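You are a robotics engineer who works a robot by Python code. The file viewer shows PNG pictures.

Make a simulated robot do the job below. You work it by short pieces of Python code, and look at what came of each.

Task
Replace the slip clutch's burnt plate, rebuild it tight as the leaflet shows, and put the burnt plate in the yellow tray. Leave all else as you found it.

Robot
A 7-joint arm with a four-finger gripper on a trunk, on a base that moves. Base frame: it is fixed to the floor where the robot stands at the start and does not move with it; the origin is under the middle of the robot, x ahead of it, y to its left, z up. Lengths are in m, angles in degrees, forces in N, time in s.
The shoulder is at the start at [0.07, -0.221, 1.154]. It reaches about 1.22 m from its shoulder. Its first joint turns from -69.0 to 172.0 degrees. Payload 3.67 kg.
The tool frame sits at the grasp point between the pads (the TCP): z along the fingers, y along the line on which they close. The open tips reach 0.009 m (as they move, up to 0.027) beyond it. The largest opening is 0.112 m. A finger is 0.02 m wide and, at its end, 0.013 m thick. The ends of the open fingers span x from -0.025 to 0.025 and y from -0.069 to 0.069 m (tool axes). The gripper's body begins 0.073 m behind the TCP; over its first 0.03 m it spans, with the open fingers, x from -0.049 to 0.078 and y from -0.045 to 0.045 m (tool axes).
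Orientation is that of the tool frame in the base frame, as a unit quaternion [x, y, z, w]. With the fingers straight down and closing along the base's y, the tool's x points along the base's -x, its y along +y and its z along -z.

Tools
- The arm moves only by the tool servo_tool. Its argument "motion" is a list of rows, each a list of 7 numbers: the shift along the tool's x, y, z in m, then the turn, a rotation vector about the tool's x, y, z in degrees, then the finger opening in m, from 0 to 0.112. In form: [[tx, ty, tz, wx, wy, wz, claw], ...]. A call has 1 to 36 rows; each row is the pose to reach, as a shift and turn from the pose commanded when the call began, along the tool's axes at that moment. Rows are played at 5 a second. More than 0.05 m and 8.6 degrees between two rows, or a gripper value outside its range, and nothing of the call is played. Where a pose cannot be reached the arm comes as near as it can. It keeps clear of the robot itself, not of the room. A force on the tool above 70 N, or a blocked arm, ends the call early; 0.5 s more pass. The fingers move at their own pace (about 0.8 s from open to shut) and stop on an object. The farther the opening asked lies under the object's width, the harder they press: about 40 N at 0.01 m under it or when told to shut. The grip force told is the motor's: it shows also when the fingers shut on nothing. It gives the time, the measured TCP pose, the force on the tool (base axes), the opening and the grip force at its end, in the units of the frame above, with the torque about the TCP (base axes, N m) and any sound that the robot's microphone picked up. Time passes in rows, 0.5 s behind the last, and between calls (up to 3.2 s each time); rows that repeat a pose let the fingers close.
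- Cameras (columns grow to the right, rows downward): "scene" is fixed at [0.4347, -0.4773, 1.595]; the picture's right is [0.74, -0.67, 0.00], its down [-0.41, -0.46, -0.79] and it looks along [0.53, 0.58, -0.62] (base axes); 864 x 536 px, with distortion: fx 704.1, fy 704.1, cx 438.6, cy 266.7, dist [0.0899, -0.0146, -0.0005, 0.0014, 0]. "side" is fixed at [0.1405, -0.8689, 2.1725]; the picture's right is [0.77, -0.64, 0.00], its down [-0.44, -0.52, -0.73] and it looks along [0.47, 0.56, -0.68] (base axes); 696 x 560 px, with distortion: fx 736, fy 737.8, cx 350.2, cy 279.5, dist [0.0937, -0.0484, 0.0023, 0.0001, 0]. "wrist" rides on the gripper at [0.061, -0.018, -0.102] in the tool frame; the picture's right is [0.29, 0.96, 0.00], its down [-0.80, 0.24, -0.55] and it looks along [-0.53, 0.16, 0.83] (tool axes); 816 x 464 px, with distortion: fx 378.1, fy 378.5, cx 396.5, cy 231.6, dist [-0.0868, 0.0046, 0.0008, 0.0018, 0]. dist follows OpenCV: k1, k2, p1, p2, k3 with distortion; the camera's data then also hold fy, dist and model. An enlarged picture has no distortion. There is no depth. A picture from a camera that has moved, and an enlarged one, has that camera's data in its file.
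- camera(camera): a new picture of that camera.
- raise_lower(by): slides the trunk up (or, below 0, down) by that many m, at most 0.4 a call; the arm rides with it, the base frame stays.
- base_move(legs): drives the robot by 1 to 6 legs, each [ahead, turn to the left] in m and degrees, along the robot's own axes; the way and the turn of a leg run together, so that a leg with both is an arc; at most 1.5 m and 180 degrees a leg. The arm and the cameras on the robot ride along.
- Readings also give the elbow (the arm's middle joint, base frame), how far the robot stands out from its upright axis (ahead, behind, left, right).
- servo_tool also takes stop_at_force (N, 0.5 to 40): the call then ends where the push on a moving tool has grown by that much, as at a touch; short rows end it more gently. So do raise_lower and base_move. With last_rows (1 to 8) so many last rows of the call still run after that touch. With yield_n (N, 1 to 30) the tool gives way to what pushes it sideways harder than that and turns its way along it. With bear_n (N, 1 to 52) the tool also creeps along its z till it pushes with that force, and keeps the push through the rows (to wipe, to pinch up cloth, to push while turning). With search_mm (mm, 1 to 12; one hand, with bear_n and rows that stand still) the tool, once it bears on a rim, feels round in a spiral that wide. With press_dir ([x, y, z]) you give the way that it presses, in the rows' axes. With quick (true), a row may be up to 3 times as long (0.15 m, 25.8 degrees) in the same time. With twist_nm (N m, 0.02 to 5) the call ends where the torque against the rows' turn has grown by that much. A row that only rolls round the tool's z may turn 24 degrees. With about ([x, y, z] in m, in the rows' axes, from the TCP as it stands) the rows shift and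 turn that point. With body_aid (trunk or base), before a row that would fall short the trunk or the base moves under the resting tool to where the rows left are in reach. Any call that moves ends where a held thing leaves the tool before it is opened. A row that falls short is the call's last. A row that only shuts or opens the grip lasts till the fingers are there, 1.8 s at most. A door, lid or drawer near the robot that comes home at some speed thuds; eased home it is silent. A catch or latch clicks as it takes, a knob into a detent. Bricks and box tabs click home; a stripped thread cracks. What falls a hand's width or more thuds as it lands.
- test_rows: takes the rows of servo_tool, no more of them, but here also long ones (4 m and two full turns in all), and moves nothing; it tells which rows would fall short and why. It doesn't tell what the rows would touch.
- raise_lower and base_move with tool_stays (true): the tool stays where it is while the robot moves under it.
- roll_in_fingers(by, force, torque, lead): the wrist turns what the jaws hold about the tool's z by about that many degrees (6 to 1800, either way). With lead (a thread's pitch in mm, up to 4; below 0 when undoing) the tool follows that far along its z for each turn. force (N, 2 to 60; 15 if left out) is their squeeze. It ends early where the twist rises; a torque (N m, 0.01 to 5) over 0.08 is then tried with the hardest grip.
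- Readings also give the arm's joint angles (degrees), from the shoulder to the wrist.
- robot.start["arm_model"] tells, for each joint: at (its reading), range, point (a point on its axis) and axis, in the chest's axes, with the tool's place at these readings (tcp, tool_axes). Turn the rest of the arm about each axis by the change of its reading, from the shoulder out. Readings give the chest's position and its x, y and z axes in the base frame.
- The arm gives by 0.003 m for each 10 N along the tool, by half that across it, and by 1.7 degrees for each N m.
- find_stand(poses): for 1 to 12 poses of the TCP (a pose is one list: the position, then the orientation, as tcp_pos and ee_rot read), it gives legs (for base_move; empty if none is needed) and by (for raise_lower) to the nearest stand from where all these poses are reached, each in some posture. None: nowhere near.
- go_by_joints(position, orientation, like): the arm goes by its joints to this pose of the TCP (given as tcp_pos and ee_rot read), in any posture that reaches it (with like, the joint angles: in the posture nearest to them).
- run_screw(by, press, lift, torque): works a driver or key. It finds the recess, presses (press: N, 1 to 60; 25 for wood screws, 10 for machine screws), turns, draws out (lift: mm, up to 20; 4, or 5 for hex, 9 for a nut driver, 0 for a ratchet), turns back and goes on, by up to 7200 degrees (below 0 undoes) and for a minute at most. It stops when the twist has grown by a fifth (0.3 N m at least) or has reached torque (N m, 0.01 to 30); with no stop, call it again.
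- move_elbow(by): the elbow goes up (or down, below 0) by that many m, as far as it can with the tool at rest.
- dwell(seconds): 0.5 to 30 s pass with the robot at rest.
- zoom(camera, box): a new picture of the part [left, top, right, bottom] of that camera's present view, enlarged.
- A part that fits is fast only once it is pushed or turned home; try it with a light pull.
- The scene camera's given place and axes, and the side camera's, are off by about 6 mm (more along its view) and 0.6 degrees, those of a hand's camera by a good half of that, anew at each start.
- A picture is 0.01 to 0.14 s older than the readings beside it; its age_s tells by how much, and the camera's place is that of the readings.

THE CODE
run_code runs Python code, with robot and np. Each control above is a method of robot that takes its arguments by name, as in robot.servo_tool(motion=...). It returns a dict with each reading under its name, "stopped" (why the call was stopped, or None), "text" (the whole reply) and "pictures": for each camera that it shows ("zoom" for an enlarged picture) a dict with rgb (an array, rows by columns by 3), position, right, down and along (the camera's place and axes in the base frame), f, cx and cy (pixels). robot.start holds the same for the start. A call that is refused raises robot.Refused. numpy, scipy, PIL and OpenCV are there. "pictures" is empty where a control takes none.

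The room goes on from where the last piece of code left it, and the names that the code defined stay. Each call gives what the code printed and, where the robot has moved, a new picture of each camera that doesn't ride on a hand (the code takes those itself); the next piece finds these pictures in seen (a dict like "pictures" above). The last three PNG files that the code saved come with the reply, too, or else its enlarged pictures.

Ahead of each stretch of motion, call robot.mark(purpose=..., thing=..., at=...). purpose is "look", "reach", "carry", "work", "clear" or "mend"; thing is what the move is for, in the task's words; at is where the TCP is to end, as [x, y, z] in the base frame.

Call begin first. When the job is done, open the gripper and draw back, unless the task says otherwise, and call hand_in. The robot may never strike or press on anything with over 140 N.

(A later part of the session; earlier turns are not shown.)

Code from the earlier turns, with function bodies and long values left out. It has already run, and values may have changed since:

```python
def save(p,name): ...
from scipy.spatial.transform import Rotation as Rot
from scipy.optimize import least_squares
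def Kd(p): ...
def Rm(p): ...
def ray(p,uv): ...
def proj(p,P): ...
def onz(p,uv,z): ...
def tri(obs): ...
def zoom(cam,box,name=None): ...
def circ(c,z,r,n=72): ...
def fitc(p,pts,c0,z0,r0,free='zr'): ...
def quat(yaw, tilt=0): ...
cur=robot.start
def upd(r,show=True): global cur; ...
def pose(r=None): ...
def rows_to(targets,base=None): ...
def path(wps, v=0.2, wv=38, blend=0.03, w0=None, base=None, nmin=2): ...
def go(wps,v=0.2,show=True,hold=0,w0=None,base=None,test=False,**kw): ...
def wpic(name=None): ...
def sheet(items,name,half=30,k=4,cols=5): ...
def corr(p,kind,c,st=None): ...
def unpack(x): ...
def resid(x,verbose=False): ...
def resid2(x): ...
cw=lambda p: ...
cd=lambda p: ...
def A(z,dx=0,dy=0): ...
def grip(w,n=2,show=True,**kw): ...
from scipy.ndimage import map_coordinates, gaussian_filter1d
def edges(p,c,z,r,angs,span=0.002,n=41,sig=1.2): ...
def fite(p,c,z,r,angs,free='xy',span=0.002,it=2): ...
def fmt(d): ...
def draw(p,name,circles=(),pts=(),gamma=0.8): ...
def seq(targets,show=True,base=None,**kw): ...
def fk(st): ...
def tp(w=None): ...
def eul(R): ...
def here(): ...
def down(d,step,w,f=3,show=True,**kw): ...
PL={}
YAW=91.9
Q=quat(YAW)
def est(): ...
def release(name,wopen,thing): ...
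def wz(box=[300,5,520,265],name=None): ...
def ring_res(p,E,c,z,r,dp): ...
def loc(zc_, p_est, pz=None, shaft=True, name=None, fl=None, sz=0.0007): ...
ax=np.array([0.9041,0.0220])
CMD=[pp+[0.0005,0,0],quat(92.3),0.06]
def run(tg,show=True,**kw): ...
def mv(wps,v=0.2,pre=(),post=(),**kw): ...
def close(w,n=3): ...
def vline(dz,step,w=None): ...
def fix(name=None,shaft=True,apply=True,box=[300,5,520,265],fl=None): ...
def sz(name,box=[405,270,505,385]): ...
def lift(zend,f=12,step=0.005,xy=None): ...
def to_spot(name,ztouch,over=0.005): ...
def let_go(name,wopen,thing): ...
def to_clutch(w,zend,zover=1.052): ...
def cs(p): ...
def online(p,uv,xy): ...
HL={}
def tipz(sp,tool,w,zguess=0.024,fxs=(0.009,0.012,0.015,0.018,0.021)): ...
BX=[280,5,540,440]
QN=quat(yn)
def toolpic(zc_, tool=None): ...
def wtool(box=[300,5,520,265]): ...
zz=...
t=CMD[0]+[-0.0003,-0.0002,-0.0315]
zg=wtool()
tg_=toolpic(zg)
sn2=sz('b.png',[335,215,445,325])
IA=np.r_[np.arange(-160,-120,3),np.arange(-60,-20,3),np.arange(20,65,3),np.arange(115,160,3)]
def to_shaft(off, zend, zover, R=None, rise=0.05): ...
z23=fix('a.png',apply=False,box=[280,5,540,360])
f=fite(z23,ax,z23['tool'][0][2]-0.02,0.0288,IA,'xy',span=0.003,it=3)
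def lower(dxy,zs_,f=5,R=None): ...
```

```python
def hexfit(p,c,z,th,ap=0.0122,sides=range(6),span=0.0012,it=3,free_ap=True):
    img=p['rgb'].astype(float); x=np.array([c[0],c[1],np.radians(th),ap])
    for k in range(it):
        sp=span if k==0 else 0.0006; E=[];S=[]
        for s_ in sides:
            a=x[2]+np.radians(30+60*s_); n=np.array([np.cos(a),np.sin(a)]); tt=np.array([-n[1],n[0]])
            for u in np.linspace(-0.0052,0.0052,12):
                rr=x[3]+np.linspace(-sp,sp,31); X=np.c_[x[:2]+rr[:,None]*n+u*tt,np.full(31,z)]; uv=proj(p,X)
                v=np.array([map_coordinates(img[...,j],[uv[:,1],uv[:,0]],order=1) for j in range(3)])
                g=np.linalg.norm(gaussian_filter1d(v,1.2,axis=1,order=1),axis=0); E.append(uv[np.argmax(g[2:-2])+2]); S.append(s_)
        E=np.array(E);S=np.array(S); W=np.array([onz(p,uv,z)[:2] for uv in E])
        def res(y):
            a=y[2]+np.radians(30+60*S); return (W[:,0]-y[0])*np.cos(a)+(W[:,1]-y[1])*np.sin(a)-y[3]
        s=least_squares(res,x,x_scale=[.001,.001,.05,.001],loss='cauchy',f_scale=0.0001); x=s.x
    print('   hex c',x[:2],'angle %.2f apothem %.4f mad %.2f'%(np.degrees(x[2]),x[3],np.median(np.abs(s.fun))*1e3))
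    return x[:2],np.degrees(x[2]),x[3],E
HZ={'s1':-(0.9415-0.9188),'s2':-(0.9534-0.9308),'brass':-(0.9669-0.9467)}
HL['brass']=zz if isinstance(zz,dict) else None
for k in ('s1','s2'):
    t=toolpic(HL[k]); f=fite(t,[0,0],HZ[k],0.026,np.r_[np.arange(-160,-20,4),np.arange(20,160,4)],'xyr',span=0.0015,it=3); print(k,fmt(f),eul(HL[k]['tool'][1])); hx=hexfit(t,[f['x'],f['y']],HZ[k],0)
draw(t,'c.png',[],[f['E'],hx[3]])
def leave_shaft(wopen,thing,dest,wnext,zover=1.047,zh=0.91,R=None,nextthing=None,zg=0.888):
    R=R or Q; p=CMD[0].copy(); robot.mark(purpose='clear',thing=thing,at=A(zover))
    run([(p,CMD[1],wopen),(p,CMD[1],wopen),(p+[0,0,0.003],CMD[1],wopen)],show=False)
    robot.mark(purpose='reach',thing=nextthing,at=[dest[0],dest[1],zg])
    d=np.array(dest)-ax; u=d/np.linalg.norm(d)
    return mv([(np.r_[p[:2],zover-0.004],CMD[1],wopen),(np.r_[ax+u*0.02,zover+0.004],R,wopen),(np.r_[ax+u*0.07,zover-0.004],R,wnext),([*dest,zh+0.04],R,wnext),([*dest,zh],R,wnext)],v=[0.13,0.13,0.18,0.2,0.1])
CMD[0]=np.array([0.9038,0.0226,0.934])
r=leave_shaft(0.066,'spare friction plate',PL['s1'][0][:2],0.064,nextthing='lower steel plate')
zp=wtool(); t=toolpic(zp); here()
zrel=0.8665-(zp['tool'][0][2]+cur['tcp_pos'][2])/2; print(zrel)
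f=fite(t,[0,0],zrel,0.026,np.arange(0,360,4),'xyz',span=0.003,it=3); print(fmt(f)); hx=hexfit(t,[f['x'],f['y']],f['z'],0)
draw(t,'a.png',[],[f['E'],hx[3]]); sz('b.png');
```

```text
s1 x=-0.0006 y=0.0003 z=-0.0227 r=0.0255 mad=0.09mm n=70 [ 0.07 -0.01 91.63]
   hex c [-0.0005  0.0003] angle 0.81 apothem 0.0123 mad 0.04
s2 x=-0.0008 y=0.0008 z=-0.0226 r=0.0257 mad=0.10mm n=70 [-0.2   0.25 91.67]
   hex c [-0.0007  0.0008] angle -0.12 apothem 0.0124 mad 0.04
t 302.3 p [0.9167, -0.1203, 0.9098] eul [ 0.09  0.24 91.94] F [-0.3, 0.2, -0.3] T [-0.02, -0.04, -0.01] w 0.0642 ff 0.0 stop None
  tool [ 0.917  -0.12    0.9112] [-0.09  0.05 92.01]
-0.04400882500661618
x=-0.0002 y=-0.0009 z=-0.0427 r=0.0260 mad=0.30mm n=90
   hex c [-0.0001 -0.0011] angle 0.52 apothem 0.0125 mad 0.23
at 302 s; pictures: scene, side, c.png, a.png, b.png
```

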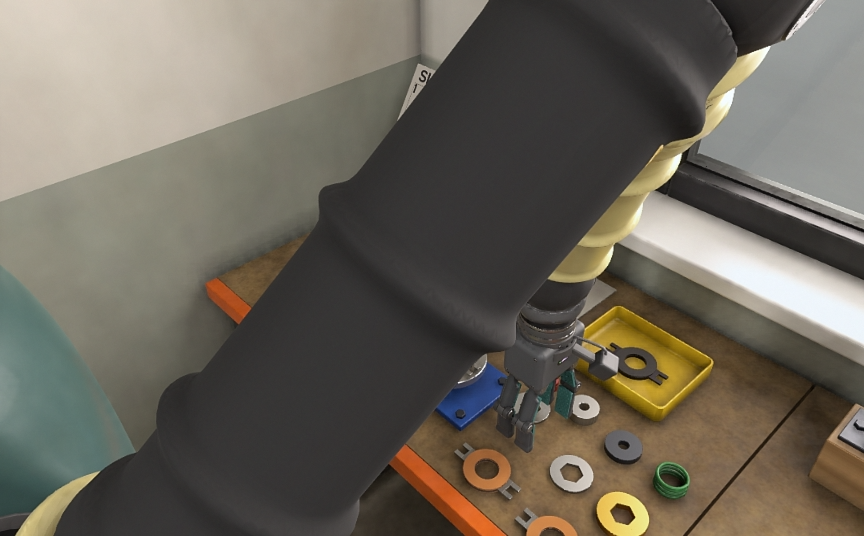

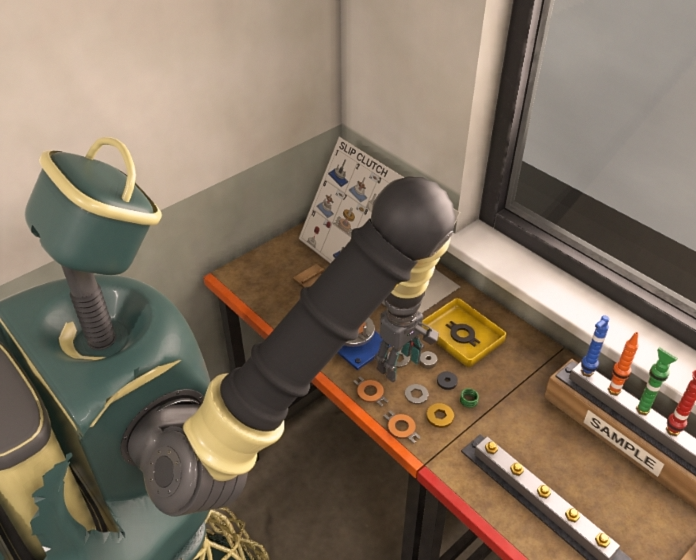

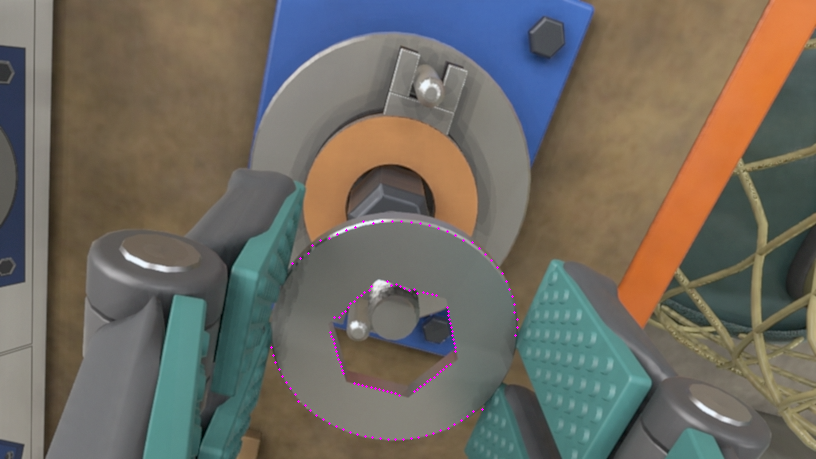

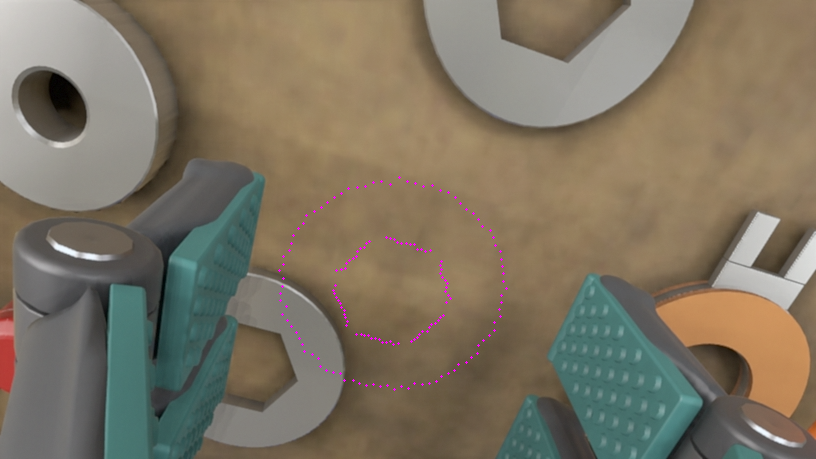

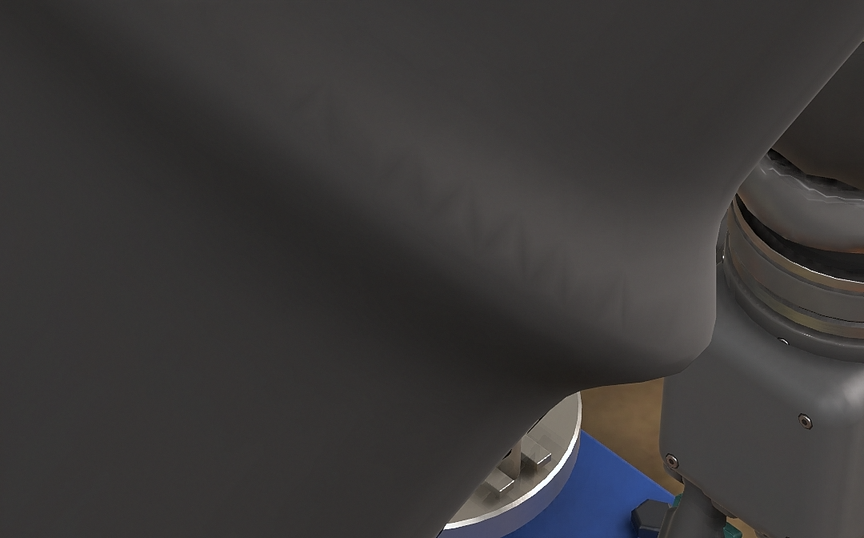

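```python
print(r['text'])
wq=cw(wpic('a.png'))
sq=sz('b.png',[440,340,700,536])
dq=cd(zoom('side',[340,320,500,450],'c.png'))
```

```text
t: 302.3
tcp_pos: [0.9167, -0.1203, 0.9098]
ee_rot: [0.719, -0.695, 0.001, 0.002]
contact_force: [-0.3, 0.2, -0.3]
wrist_torque: [-0.02, -0.04, -0.01]
grip_width: 0.0642
finger_force: 0.0
joint angles: [140.5, 11.5, 20.8, 121.5, -45.8, -31.2, -41.1]
elbow: [0.7236, -0.3121, 1.5272]
joints allow a turn about the tool's z of: [160.0, -150.0]
trunk travel left (down, up): [-0.604, 0.236]
robot x, y, heading: [0.3039, -0.0021, 0.1]
stands out: [0.682, 0.28, 0.3, 0.392]
chest position: [0.3033, -0.0021, 1.1559]
chest axes: [[1.0, -0.0001, 0.0], [0.0001, 1.0, 0.0004], [0.0, -0.0004, 1.0]]
at 302 s; pictures: a.png, b.png, c.png
```

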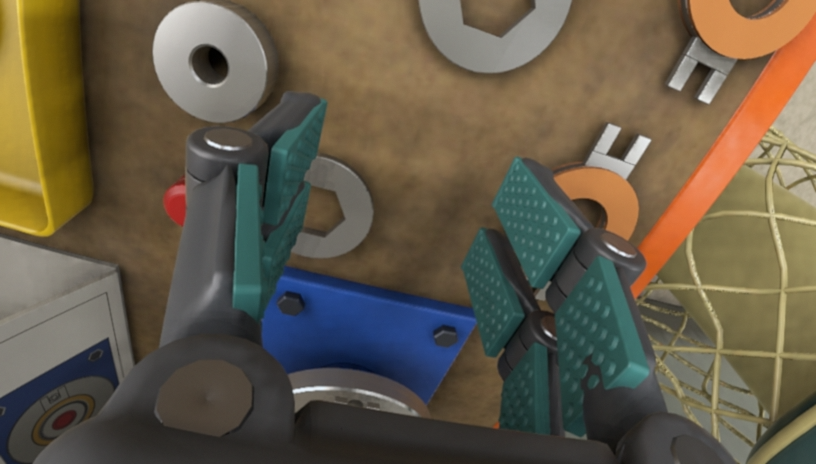

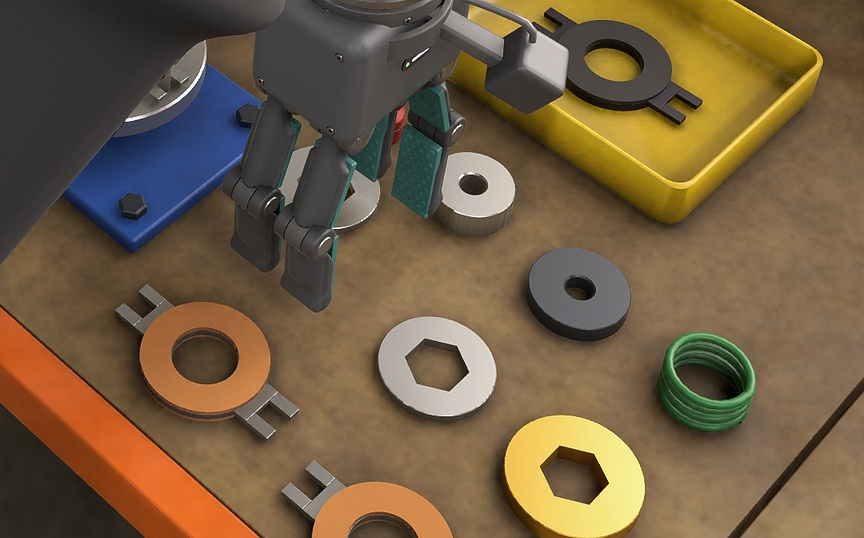

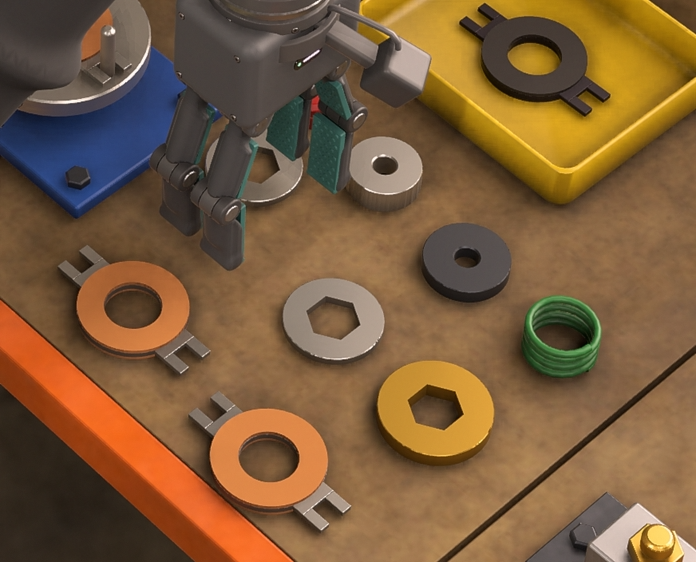

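```python
zq=wtool([230,120,420,290]); 
f=fite(zq,[0.955,-0.095],0.8665,0.0258,np.arange(110,260,3),'xy',span=0.008,it=4); print(fmt(f))
f=fite(zq,[f['x'],f['y']],0.8665,0.0258,np.arange(100,265,3),'xy',span=0.0015,it=3); print(fmt(f))
draw(zq,'a.png',[([f['x'],f['y']],0.8665,0.0258)],[f['E']])
S1=np.array([f['x'],f['y']])
for nm,uv,z in [('nut',(209,62),0.8775)]: print(nm,onz(wq,uv,z))
for uv in [(285,267),(474,310)]: print('base',onz(wq,uv,0.872))
print(zq['tool'][0])
g=fite(sq,[0.908,-0.19],0.8665,0.0258,np.arange(0,360,4),'xy',span=0.003,it=3); print('s2 scene',fmt(g))
```

```text
x=0.9576 y=-0.0955 z=0.8665 r=0.0258 mad=0.30mm n=50
x=0.9575 y=-0.0960 z=0.8665 r=0.0258 mad=0.34mm n=55
nut [ 0.9916 -0.141   0.8775]
base [ 0.9528 -0.0584  0.872 ]
base [ 0.8578 -0.0615  0.872 ]
[ 0.917  -0.12    0.9112]
s2 scene x=0.9074 y=-0.1907 z=0.8665 r=0.0258 mad=0.10mm n=90
at 302 s; pictures: a.png
```

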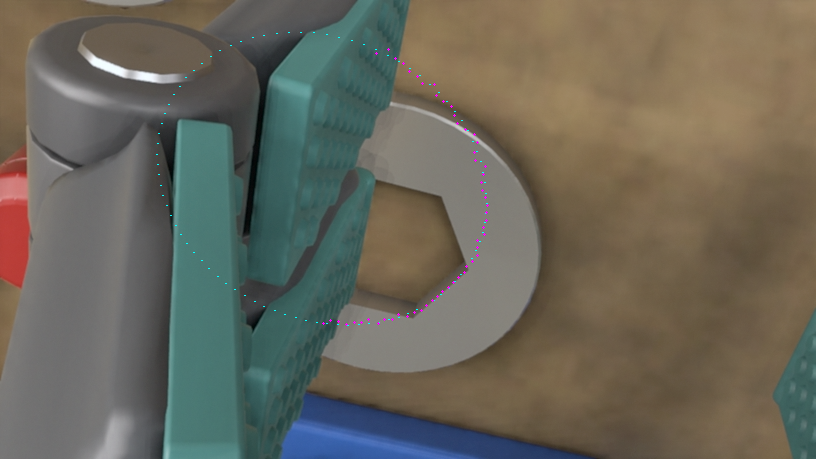

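```python
print(fitc(zq,[(395,102),(500,160),(540,250),(490,345),(400,372),(330,358)],S1,0.8665,0.0258,'xy'))
c0=fitc(zq,[(395,102),(500,160),(540,250),(490,345),(400,372),(330,358)],S1,0.8665,0.0258,'xy')[0]
f=fite(zq,[c0['x'],c0['y']],0.8665,0.0258,np.arange(95,265,3),'xy',span=0.001,it=3); print(fmt(f)); S1=np.array([f['x'],f['y']])
for uv in [(441,196),(468,268),(414,317)]:
    X=onz(zq,uv,0.8665)[:2]-S1; print(np.hypot(*X),np.degrees(np.arctan2(X[1],X[0])))
hx=hexfit(zq,S1,0.8665,0,sides=[1,2,3,4],span=0.001)
draw(zq,'a.png',[(S1,0.8665,0.0258)],[f['E'],hx[3]])
CAP=np.array([0.9968,-0.0805]); NUT=np.array([0.9920,-0.1408])
Rb=Rot.from_euler('z',1.8,degrees=True)
def clear(c,yaw,w,th=0.0135):
    R=quat(yaw); pts=np.array([R.apply([x,sy*y,0])[:2]+c for sy in (1,-1) for x in np.linspace(-.025,.025,21) for y in (w/2,w/2+th/2,w/2+th)])
    loc_=Rb.inv().apply(np.c_[pts-ax,np.zeros(len(pts))]); db=np.hypot(np.maximum(np.abs(loc_[:,0])-0.053,0),np.maximum(np.abs(loc_[:,1])-0.0795,0)).min()
    return dict(cap=np.linalg.norm(pts-CAP,axis=1).min()-0.011,nut=np.linalg.norm(pts-NUT,axis=1).min()-0.02,base=db)
for yaw in range(30,155,5): print(yaw,{k:round(v*1e3,1) for k,v in clear(S1,yaw,0.058).items()})
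zcap=sz('b.png',[505,350,615,440])
```

```text
({'x': np.float64(0.9465), 'y': np.float64(-0.0889)}, array([ 0.  , -0.16,  0.11, -0.04,  0.  , -0.08]))
x=0.9464 y=-0.0890 z=0.8665 r=0.0258 mad=0.04mm n=57
0.013990336209906166 -119.09240635041613
0.014254706740123316 -177.81545942049993
0.014414268692585672 123.22082022214154
   hex c [ 0.9463 -0.0887] angle 2.13 apothem 0.0123 mad 0.03
30 {'cap': np.float64(14.5), 'nut': np.float64(5.1), 'base': np.float64(0.0)}
35 {'cap': np.float64(11.3), 'nut': np.float64(6.0), 'base': np.float64(0.0)}
40 {'cap': np.float64(8.3), 'nut': np.float64(6.5), 'base': np.float64(0.0)}
45 {'cap': np.float64(5.7), 'nut': np.float64(6.3), 'base': np.float64(0.0)}
50 {'cap': np.float64(3.2), 'nut': np.float64(5.7), 'base': np.float64(0.0)}
55 {'cap': np.float64(-0.1), 'nut': np.float64(4.6), 'base': np.float64(0.0)}
60 {'cap': np.float64(-2.8), 'nut': np.float64(2.9), 'base': np.float64(0.0)}
65 {'cap': np.float64(-6.9), 'nut': np.float64(0.9), 'base': np.float64(0.0)}
70 {'cap': np.float64(-9.1), 'nut': np.float64(-0.3), 'base': np.float64(0.0)}
75 {'cap': np.float64(-6.9), 'nut': np.float64(-0.1), 'base': np.float64(0.0)}
80 {'cap': np.float64(-5.4), 'nut': np.float64(1.3), 'base': np.float64(0.0)}
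85 {'cap': np.float64(-4.0), 'nut': np.float64(3.8), 'base': np.float64(3.0)}
90 {'cap': np.float64(-3.1), 'nut': np.float64(6.9), 'base': np.float64(6.5)}
95 {'cap': np.float64(-2.5), 'nut': np.float64(10.6), 'base': np.float64(9.5)}
100 {'cap': np.float64(-2.4), 'nut': np.float64(13.9), 'base': np.float64(11.6)}
105 {'cap': np.float64(-2.6), 'nut': np.float64(16.8), 'base': np.float64(8.5)}
110 {'cap': np.float64(-3.2), 'nut': np.float64(19.4), 'base': np.float64(5.6)}
115 {'cap': np.float64(-4.2), 'nut': np.float64(22.3), 'base': np.float64(2.6)}
120 {'cap': np.float64(-5.6), 'nut': np.float64(25.3), 'base': np.float64(0.0)}
125 {'cap': np.float64(-7.3), 'nut': np.float64(28.5), 'base': np.float64(0.0)}
130 {'cap': np.float64(-9.2), 'nut': np.float64(31.8), 'base': np.float64(0.0)}
135 {'cap': np.float64(-6.3), 'nut': np.float64(30.3), 'base': np.float64(0.0)}
140 {'cap': np.float64(-2.3), 'nut': np.float64(27.0), 'base': np.float64(0.0)}
145 {'cap': np.float64(0.4), 'nut': np.float64(23.9), 'base': np.float64(0.0)}
150 {'cap': np.float64(3.7), 'nut': np.float64(20.9), 'base': np.float64(0.0)}
at 302 s; pictures: a.png, b.png
```

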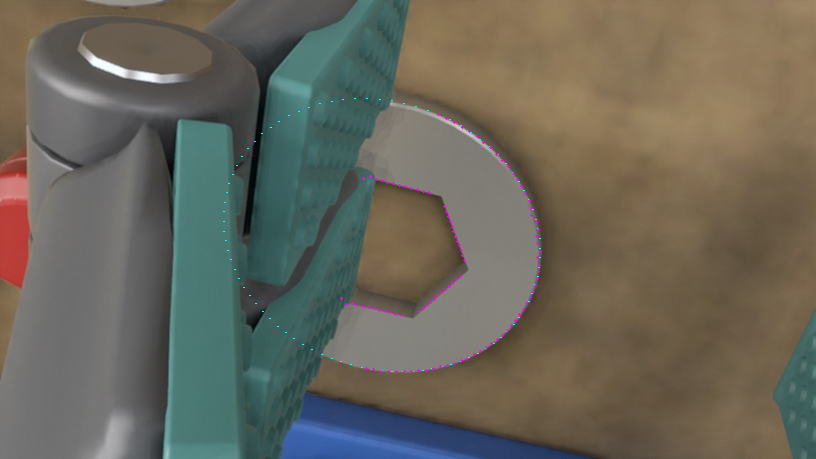

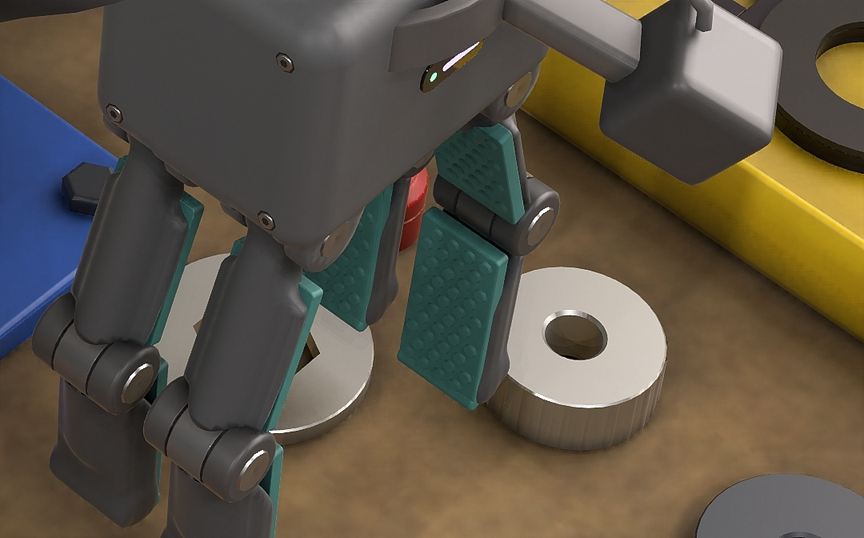

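```python
dv=CAP-S1; yS=90+np.degrees(np.arctan2(dv[1],dv[0])); u=dv/np.linalg.norm(dv); QS=quat(yS); print(yS,np.linalg.norm(dv))
c=S1+[0.0005,0]-0.0024*u
robot.mark(purpose='reach',thing='lower steel plate',at=[*c,0.888])
r=mv([([*((c+CMD[0][:2])/2),0.912],quat((yS+YAW)/2),0.06),([*c,0.910],QS,0.058),([*c,0.907],QS,0.058)],v=[0.08,0.06,0.03])
zp=wtool(); t=toolpic(zp); here()
zrel=0.8665-(zp['tool'][0][2]+cur['tcp_pos'][2])/2; print(zrel)
f=fite(t,[0.0018,0],zrel,0.0257,np.r_[np.arange(-170,-20,4),np.arange(20,190,4)],'xyz',span=0.003,it=3); print(fmt(f)); hx=hexfit(t,[f['x'],f['y']],f['z'],-7.5)
print(fmt(fite(t,[f['x'],f['y']],zrel,0.0257,np.r_[np.arange(-170,-20,4),np.arange(20,190,4)],'xy',span=0.001,it=3)))
draw(t,'a.png',[],[f['E'],hx[3]]); sq=sz('b.png',[505,350,615,440]); zoom('side',[370,315,450,385],'c.png');
```

```text
99.61865354861094 0.05109663960378528
t 304.0 p [0.9457, -0.0885, 0.907] eul [ 0.    0.   99.66] F [1.0, -0.3, -0.1] T [0.01, 0.0, 0.03] w 0.0581 ff 0.0 stop None
  tool [ 0.9457 -0.0893  0.9079] [-0.03 -0.01 99.67]
-0.04094908841777056
x=0.0014 y=0.0001 z=-0.0413 r=0.0257 mad=0.04mm n=81
   hex c [0.0013 0.0003] angle -7.51 apothem 0.0123 mad 0.04
x=0.0015 y=-0.0001 z=-0.0409 r=0.0257 mad=0.08mm n=81
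at 304 s; pictures: scene, side, a.png, b.png, c.png
```

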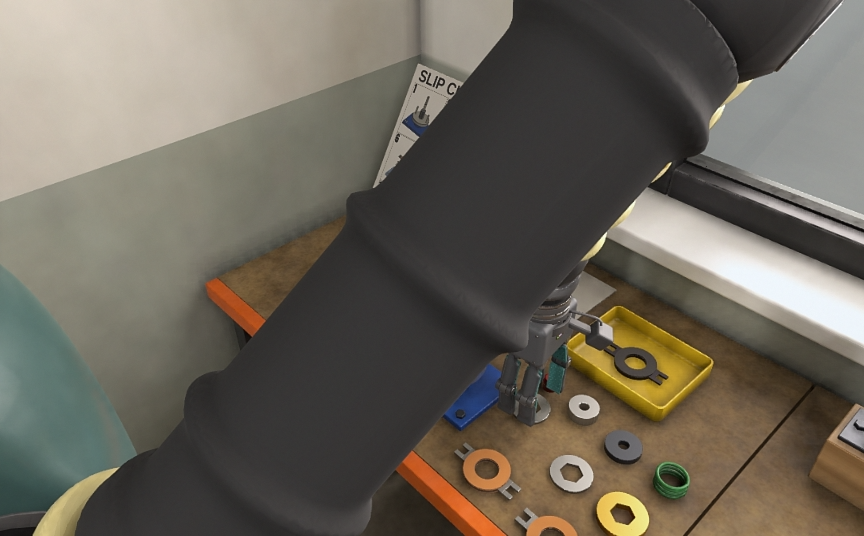

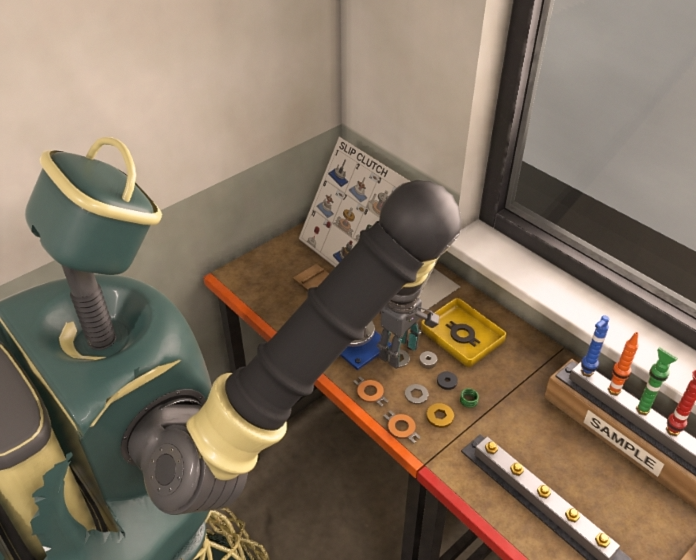

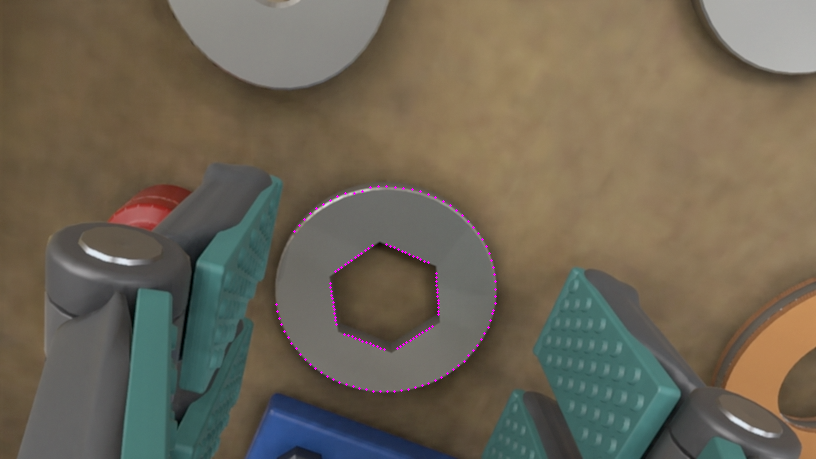

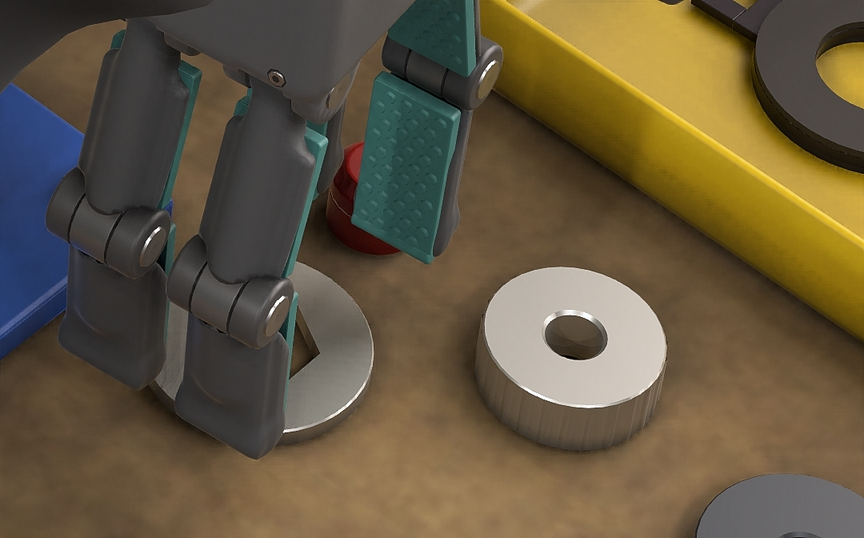

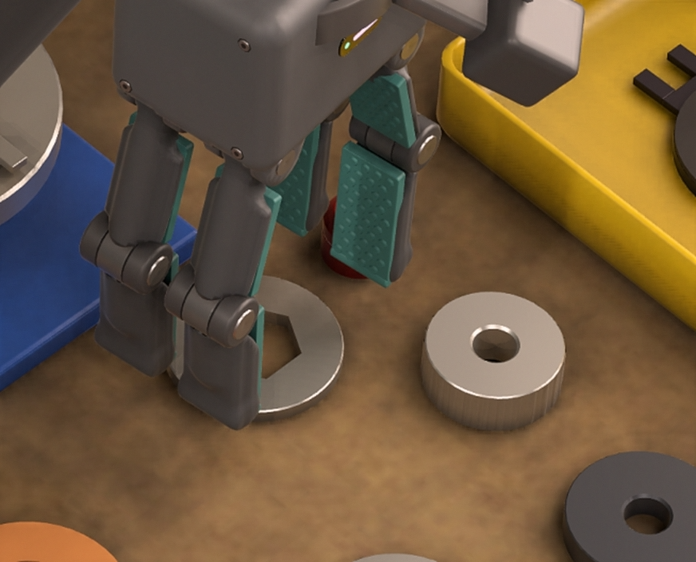

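```python
z0=CMD[0][2]
r=lower(-0.0003*u,[z0-d for d in (0.002,0.004,0.006,0.008,0.010,0.012,0.014,0.0155,0.017,0.018,0.0192)],f=2.5)
zp=wtool(); t=toolpic(zp); here()
f=fite(t,[0.0016,0],-0.022,0.0257,np.r_[np.arange(-160,-20,4),np.arange(20,160,4)],'xyz',span=0.002,it=3); print(fmt(f))
draw(t,'a.png',[],[f['E']]); sq=sz('b.png',[505,350,615,440])
```

```text
t 306.7 p [0.946, -0.089, 0.8875] eul [ 0.    0.   99.66] F [0.4, -0.2, 0.3] T [0.05, -0.01, -0.04] w 0.0581 ff 0.1 stop None
  tool [ 0.9452 -0.0881  0.8878] [-0.13 -0.03 99.68]
x=0.0009 y=-0.0009 z=-0.0213 r=0.0257 mad=0.03mm n=70
at 307 s; pictures: scene, side, a.png, b.png
```

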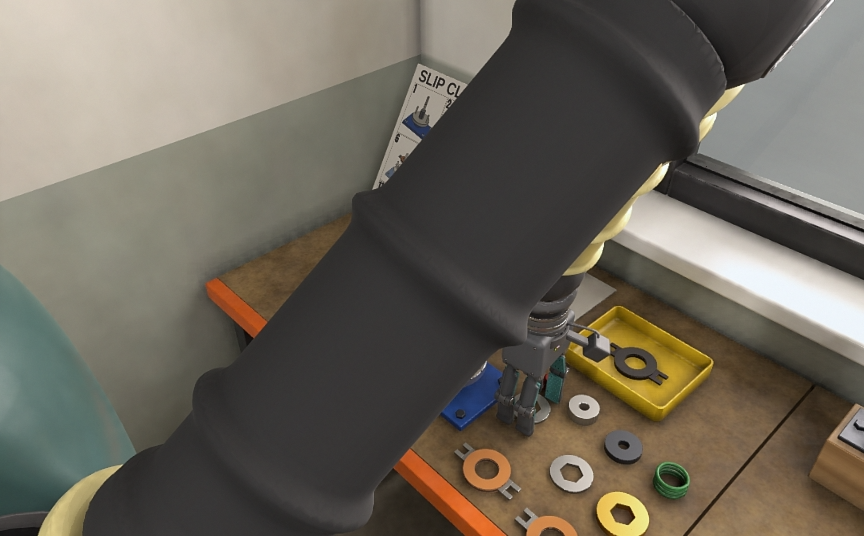

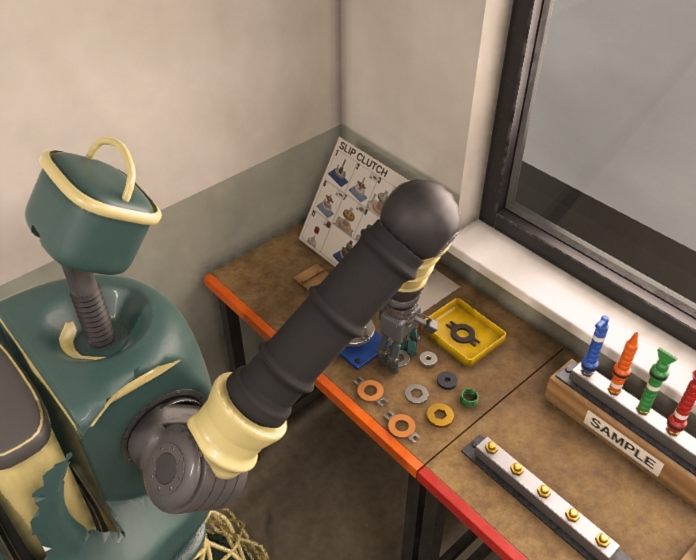

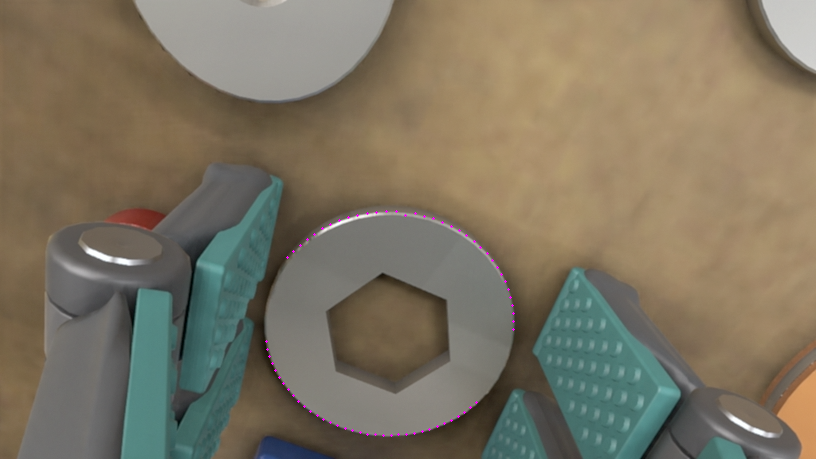

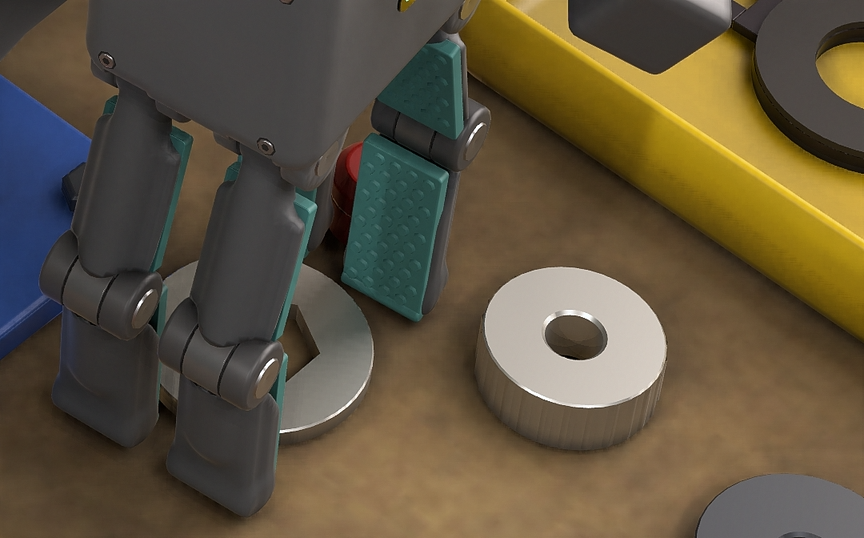

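```python
def inhand(r0,zg,th=None,name=None,angs=None):
    zp=wtool(); t=toolpic(zp); angs=np.r_[np.arange(-160,-20,4),np.arange(20,160,4)] if angs is None else angs
    f=fite(t,[-0.0005,0],zg,r0,angs,'xyz',span=0.0022,it=3); print('   in hand',fmt(f)); Es=[f['E']]; ang=None
    if th is not None:
        hx=hexfit(t,[f['x'],f['y']],f['z'],th); Es.append(hx[3]); ang=hx[1]
    if name: draw(t,name,[],Es)
    off=(zp['tool'][1]*quat(90).inv()).apply([f['x'],f['y'],0])[:2]
    return off,f['z'],ang
t_=CMD[0]+np.r_[0.0006*u,0.0003]
run([(t_,QS,0.043)]*3)
assert 0.049<cur['grip_width']<0.0525
off,zt_,ang=inhand(0.0257,-0.0215,-7.5)
robot.mark(purpose='carry',thing='lower steel plate',at=A(0.9405))
r=to_shaft(off,0.980,1.051,R=QS)
z25=fix('a.png',apply=False,box=[280,5,540,360]); s25=sz('b.png')
zt=z25['tool'][0][2]+zt_
f=fite(z25,ax,zt,0.0257,np.r_[np.arange(-160,-20,4),np.arange(20,60,4),np.arange(120,160,4)],'xy',span=0.003,it=3); print('plate',fmt(f))
hx=hexfit(z25,[f['x'],f['y']],zt,2,sides=[0,2,3,4,5])
```

```text
t 307.9 p [0.9452, -0.0888, 0.888] eul [-0.09 -0.07 99.66] F [-1.1, 0.3, 0.1] T [0.01, -0.04, 0.0] w 0.0505 ff 23.6 stop None
   mean force: [-0.59, 0.44, 0.82]
   in hand x=-0.0005 y=-0.0009 z=-0.0220 r=0.0257 mad=0.04mm n=70
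   hex c [-0.0005 -0.0006] angle -7.16 apothem 0.0123 mad 0.02
t 311.4 p [0.9047, 0.0212, 0.9821] eul [-0.09 -0.07 99.66] F [-0.4, 0.1, -0.4] T [0.01, -0.02, 0.03] w 0.0505 ff 24.1 stop None
   flange +0.7 -0.0 mad 0.08 | shaft +0.1 +0.1 mad 0.11 -> tool [0.9055 0.0225 0.9819] dp [-0.4  0.3 -0.5]
   cmd [0.9044 0.0229 0.98  ] eul [-0.05 -0.11 99.62]
plate x=0.9049 y=0.0221 z=0.9598 r=0.0257 mad=0.13mm n=55
   hex c [0.9051 0.0219] angle 2.28 apothem 0.0122 mad 0.05
at 311 s; pictures: scene, side, a.png, b.png
```

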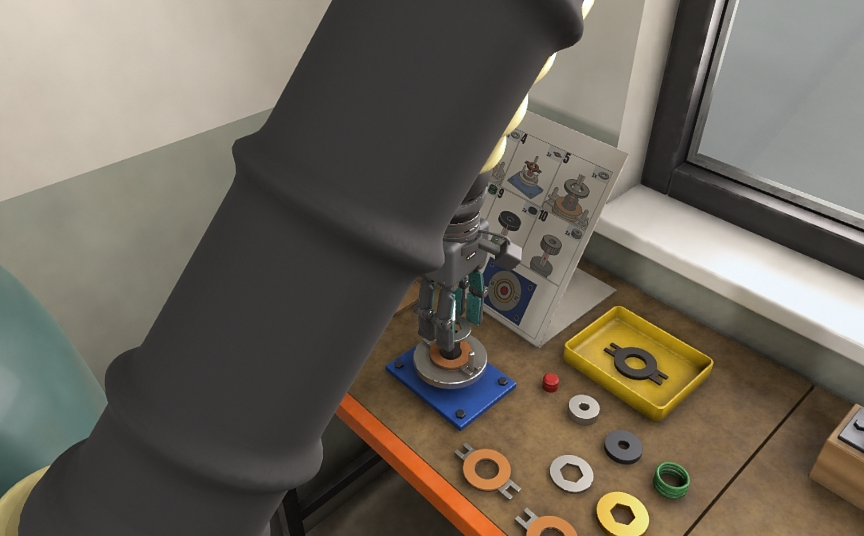

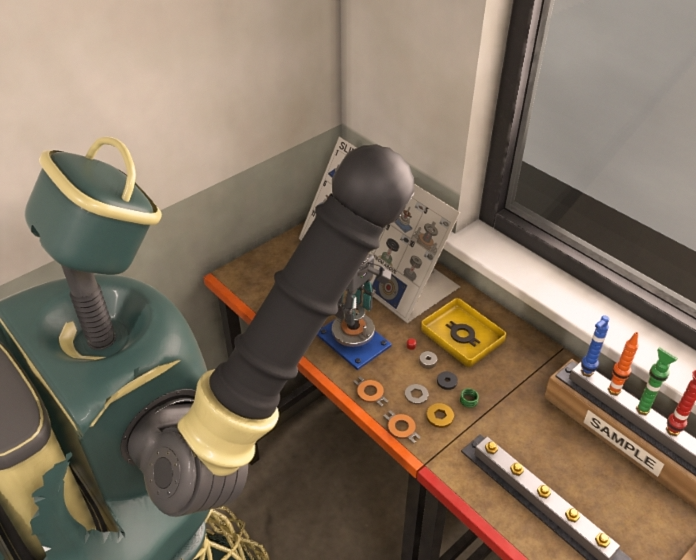

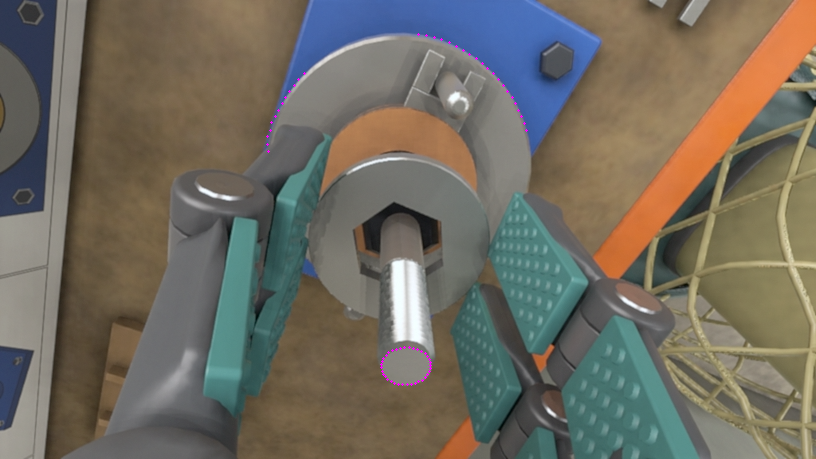

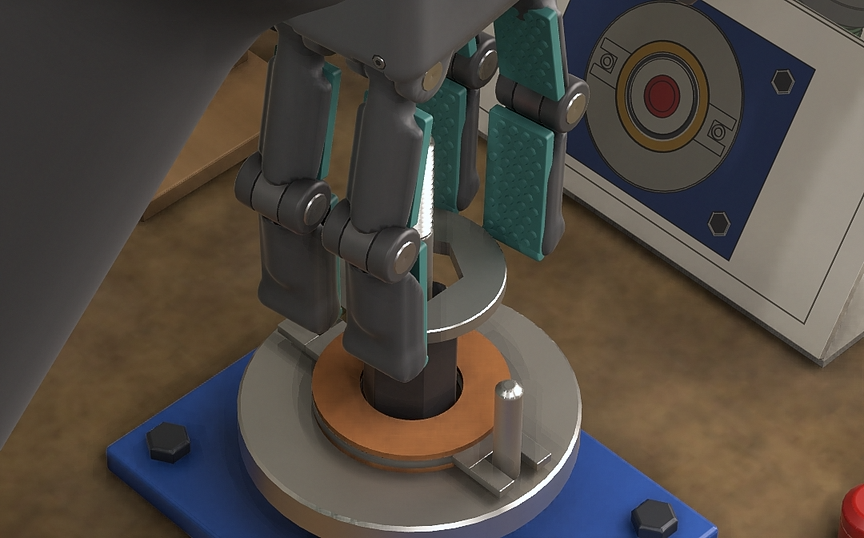

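```python
CMD[0][2]=0.9815
def zlist(z0,zhub,zend):
    L=list(np.arange(z0-0.002,zhub+0.002,-0.003))+list(np.arange(zhub+0.001,zhub-0.006,-0.0015))
    L+=list(np.arange(L[-1]-0.003,zend+0.004,-0.004))+list(np.arange(zend+0.003,zend-0.0045,-0.001))
    return L
r=lower([-0.0006,0],zlist(0.9815,0.973,0.941),f=4)
z26=fix('a.png',apply=False,box=BX,shaft=False); s26=sz('b.png')
```

```text
t 313.5 p [0.9048, 0.0237, 0.9662] eul [ 0.17  0.15 99.57] F [-0.7, -4.1, -1.0] T [-0.14, 0.02, -0.03] w 0.0505 ff 24.0 stop stopped in row 8: the force on the tool changed by as much as was asked; the commanded pose now lies on the row's line, as far along as the tool got
   flange -0.6 +1.1 mad 0.10 -> tool [0.9042 0.0232 0.9661] dp [ 0.5 -1.   0.3]
   cmd [0.9043 0.024  0.966 ] eul [-0.03  0.12 99.52]
at 314 s; pictures: scene, side, a.png, b.png
```

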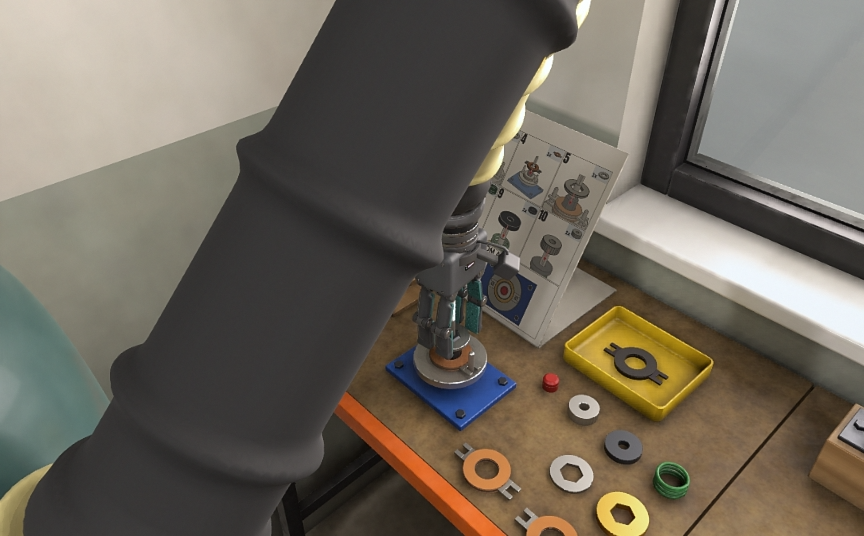

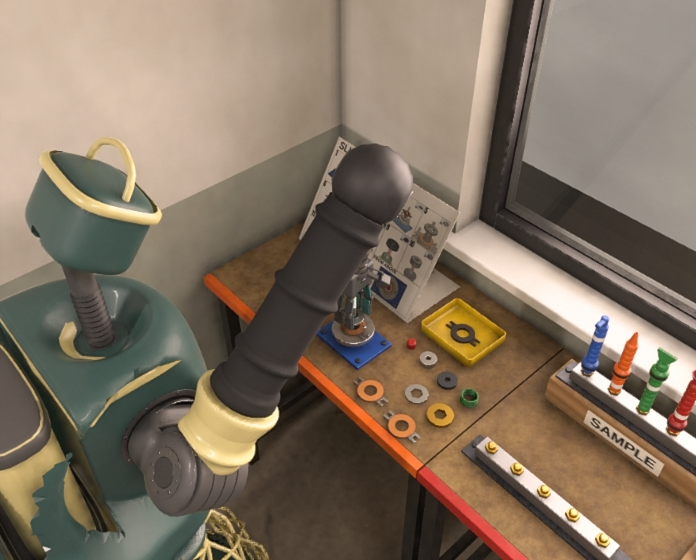

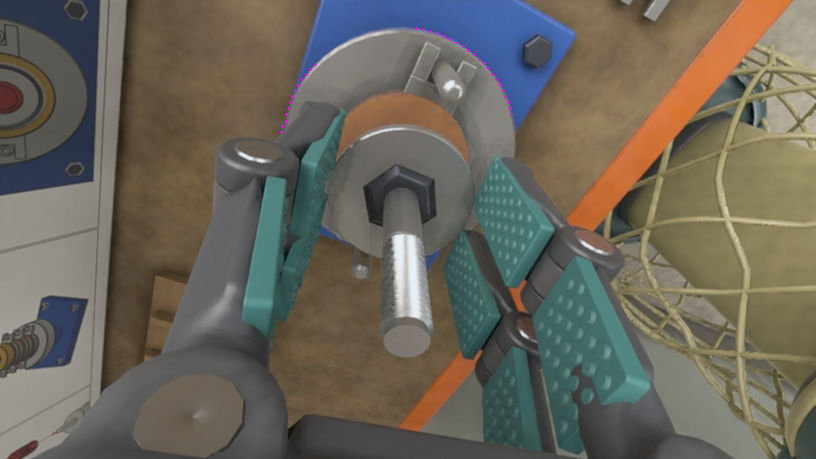

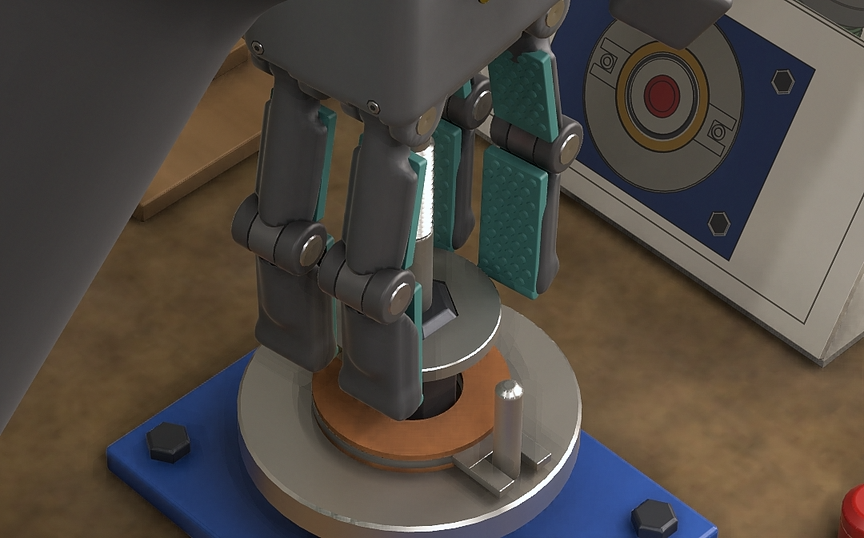

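```python
r=lower([-0.0001,-0.0009],[0.965,0.962,0.958,0.954,0.950,0.947,0.945,0.944,0.943,0.942,0.941,0.940,0.939,0.938,0.937],f=7)
z26=fix('a.png',apply=False,box=BX,shaft=False); s26=sz('b.png')
```

```text
t 317.3 p [0.9041, 0.0227, 0.9417] eul [-0.09 -0.07 99.66] F [1.0, -0.8, 1.0] T [-0.01, -0.03, -0.02] w 0.0505 ff 23.9 stop stopped in row 15: the force on the tool changed by as much as was asked; the commanded pose now lies on the row's line, as far along as the tool got
   flange +0.1 +0.9 mad 0.08 -> tool [0.9043 0.0231 0.9417] dp [-0.2 -0.7  0.1]
   cmd [0.9043 0.0233 0.9416] eul [-0.1  -0.   99.53]
at 317 s; pictures: scene, side, a.png, b.png
```

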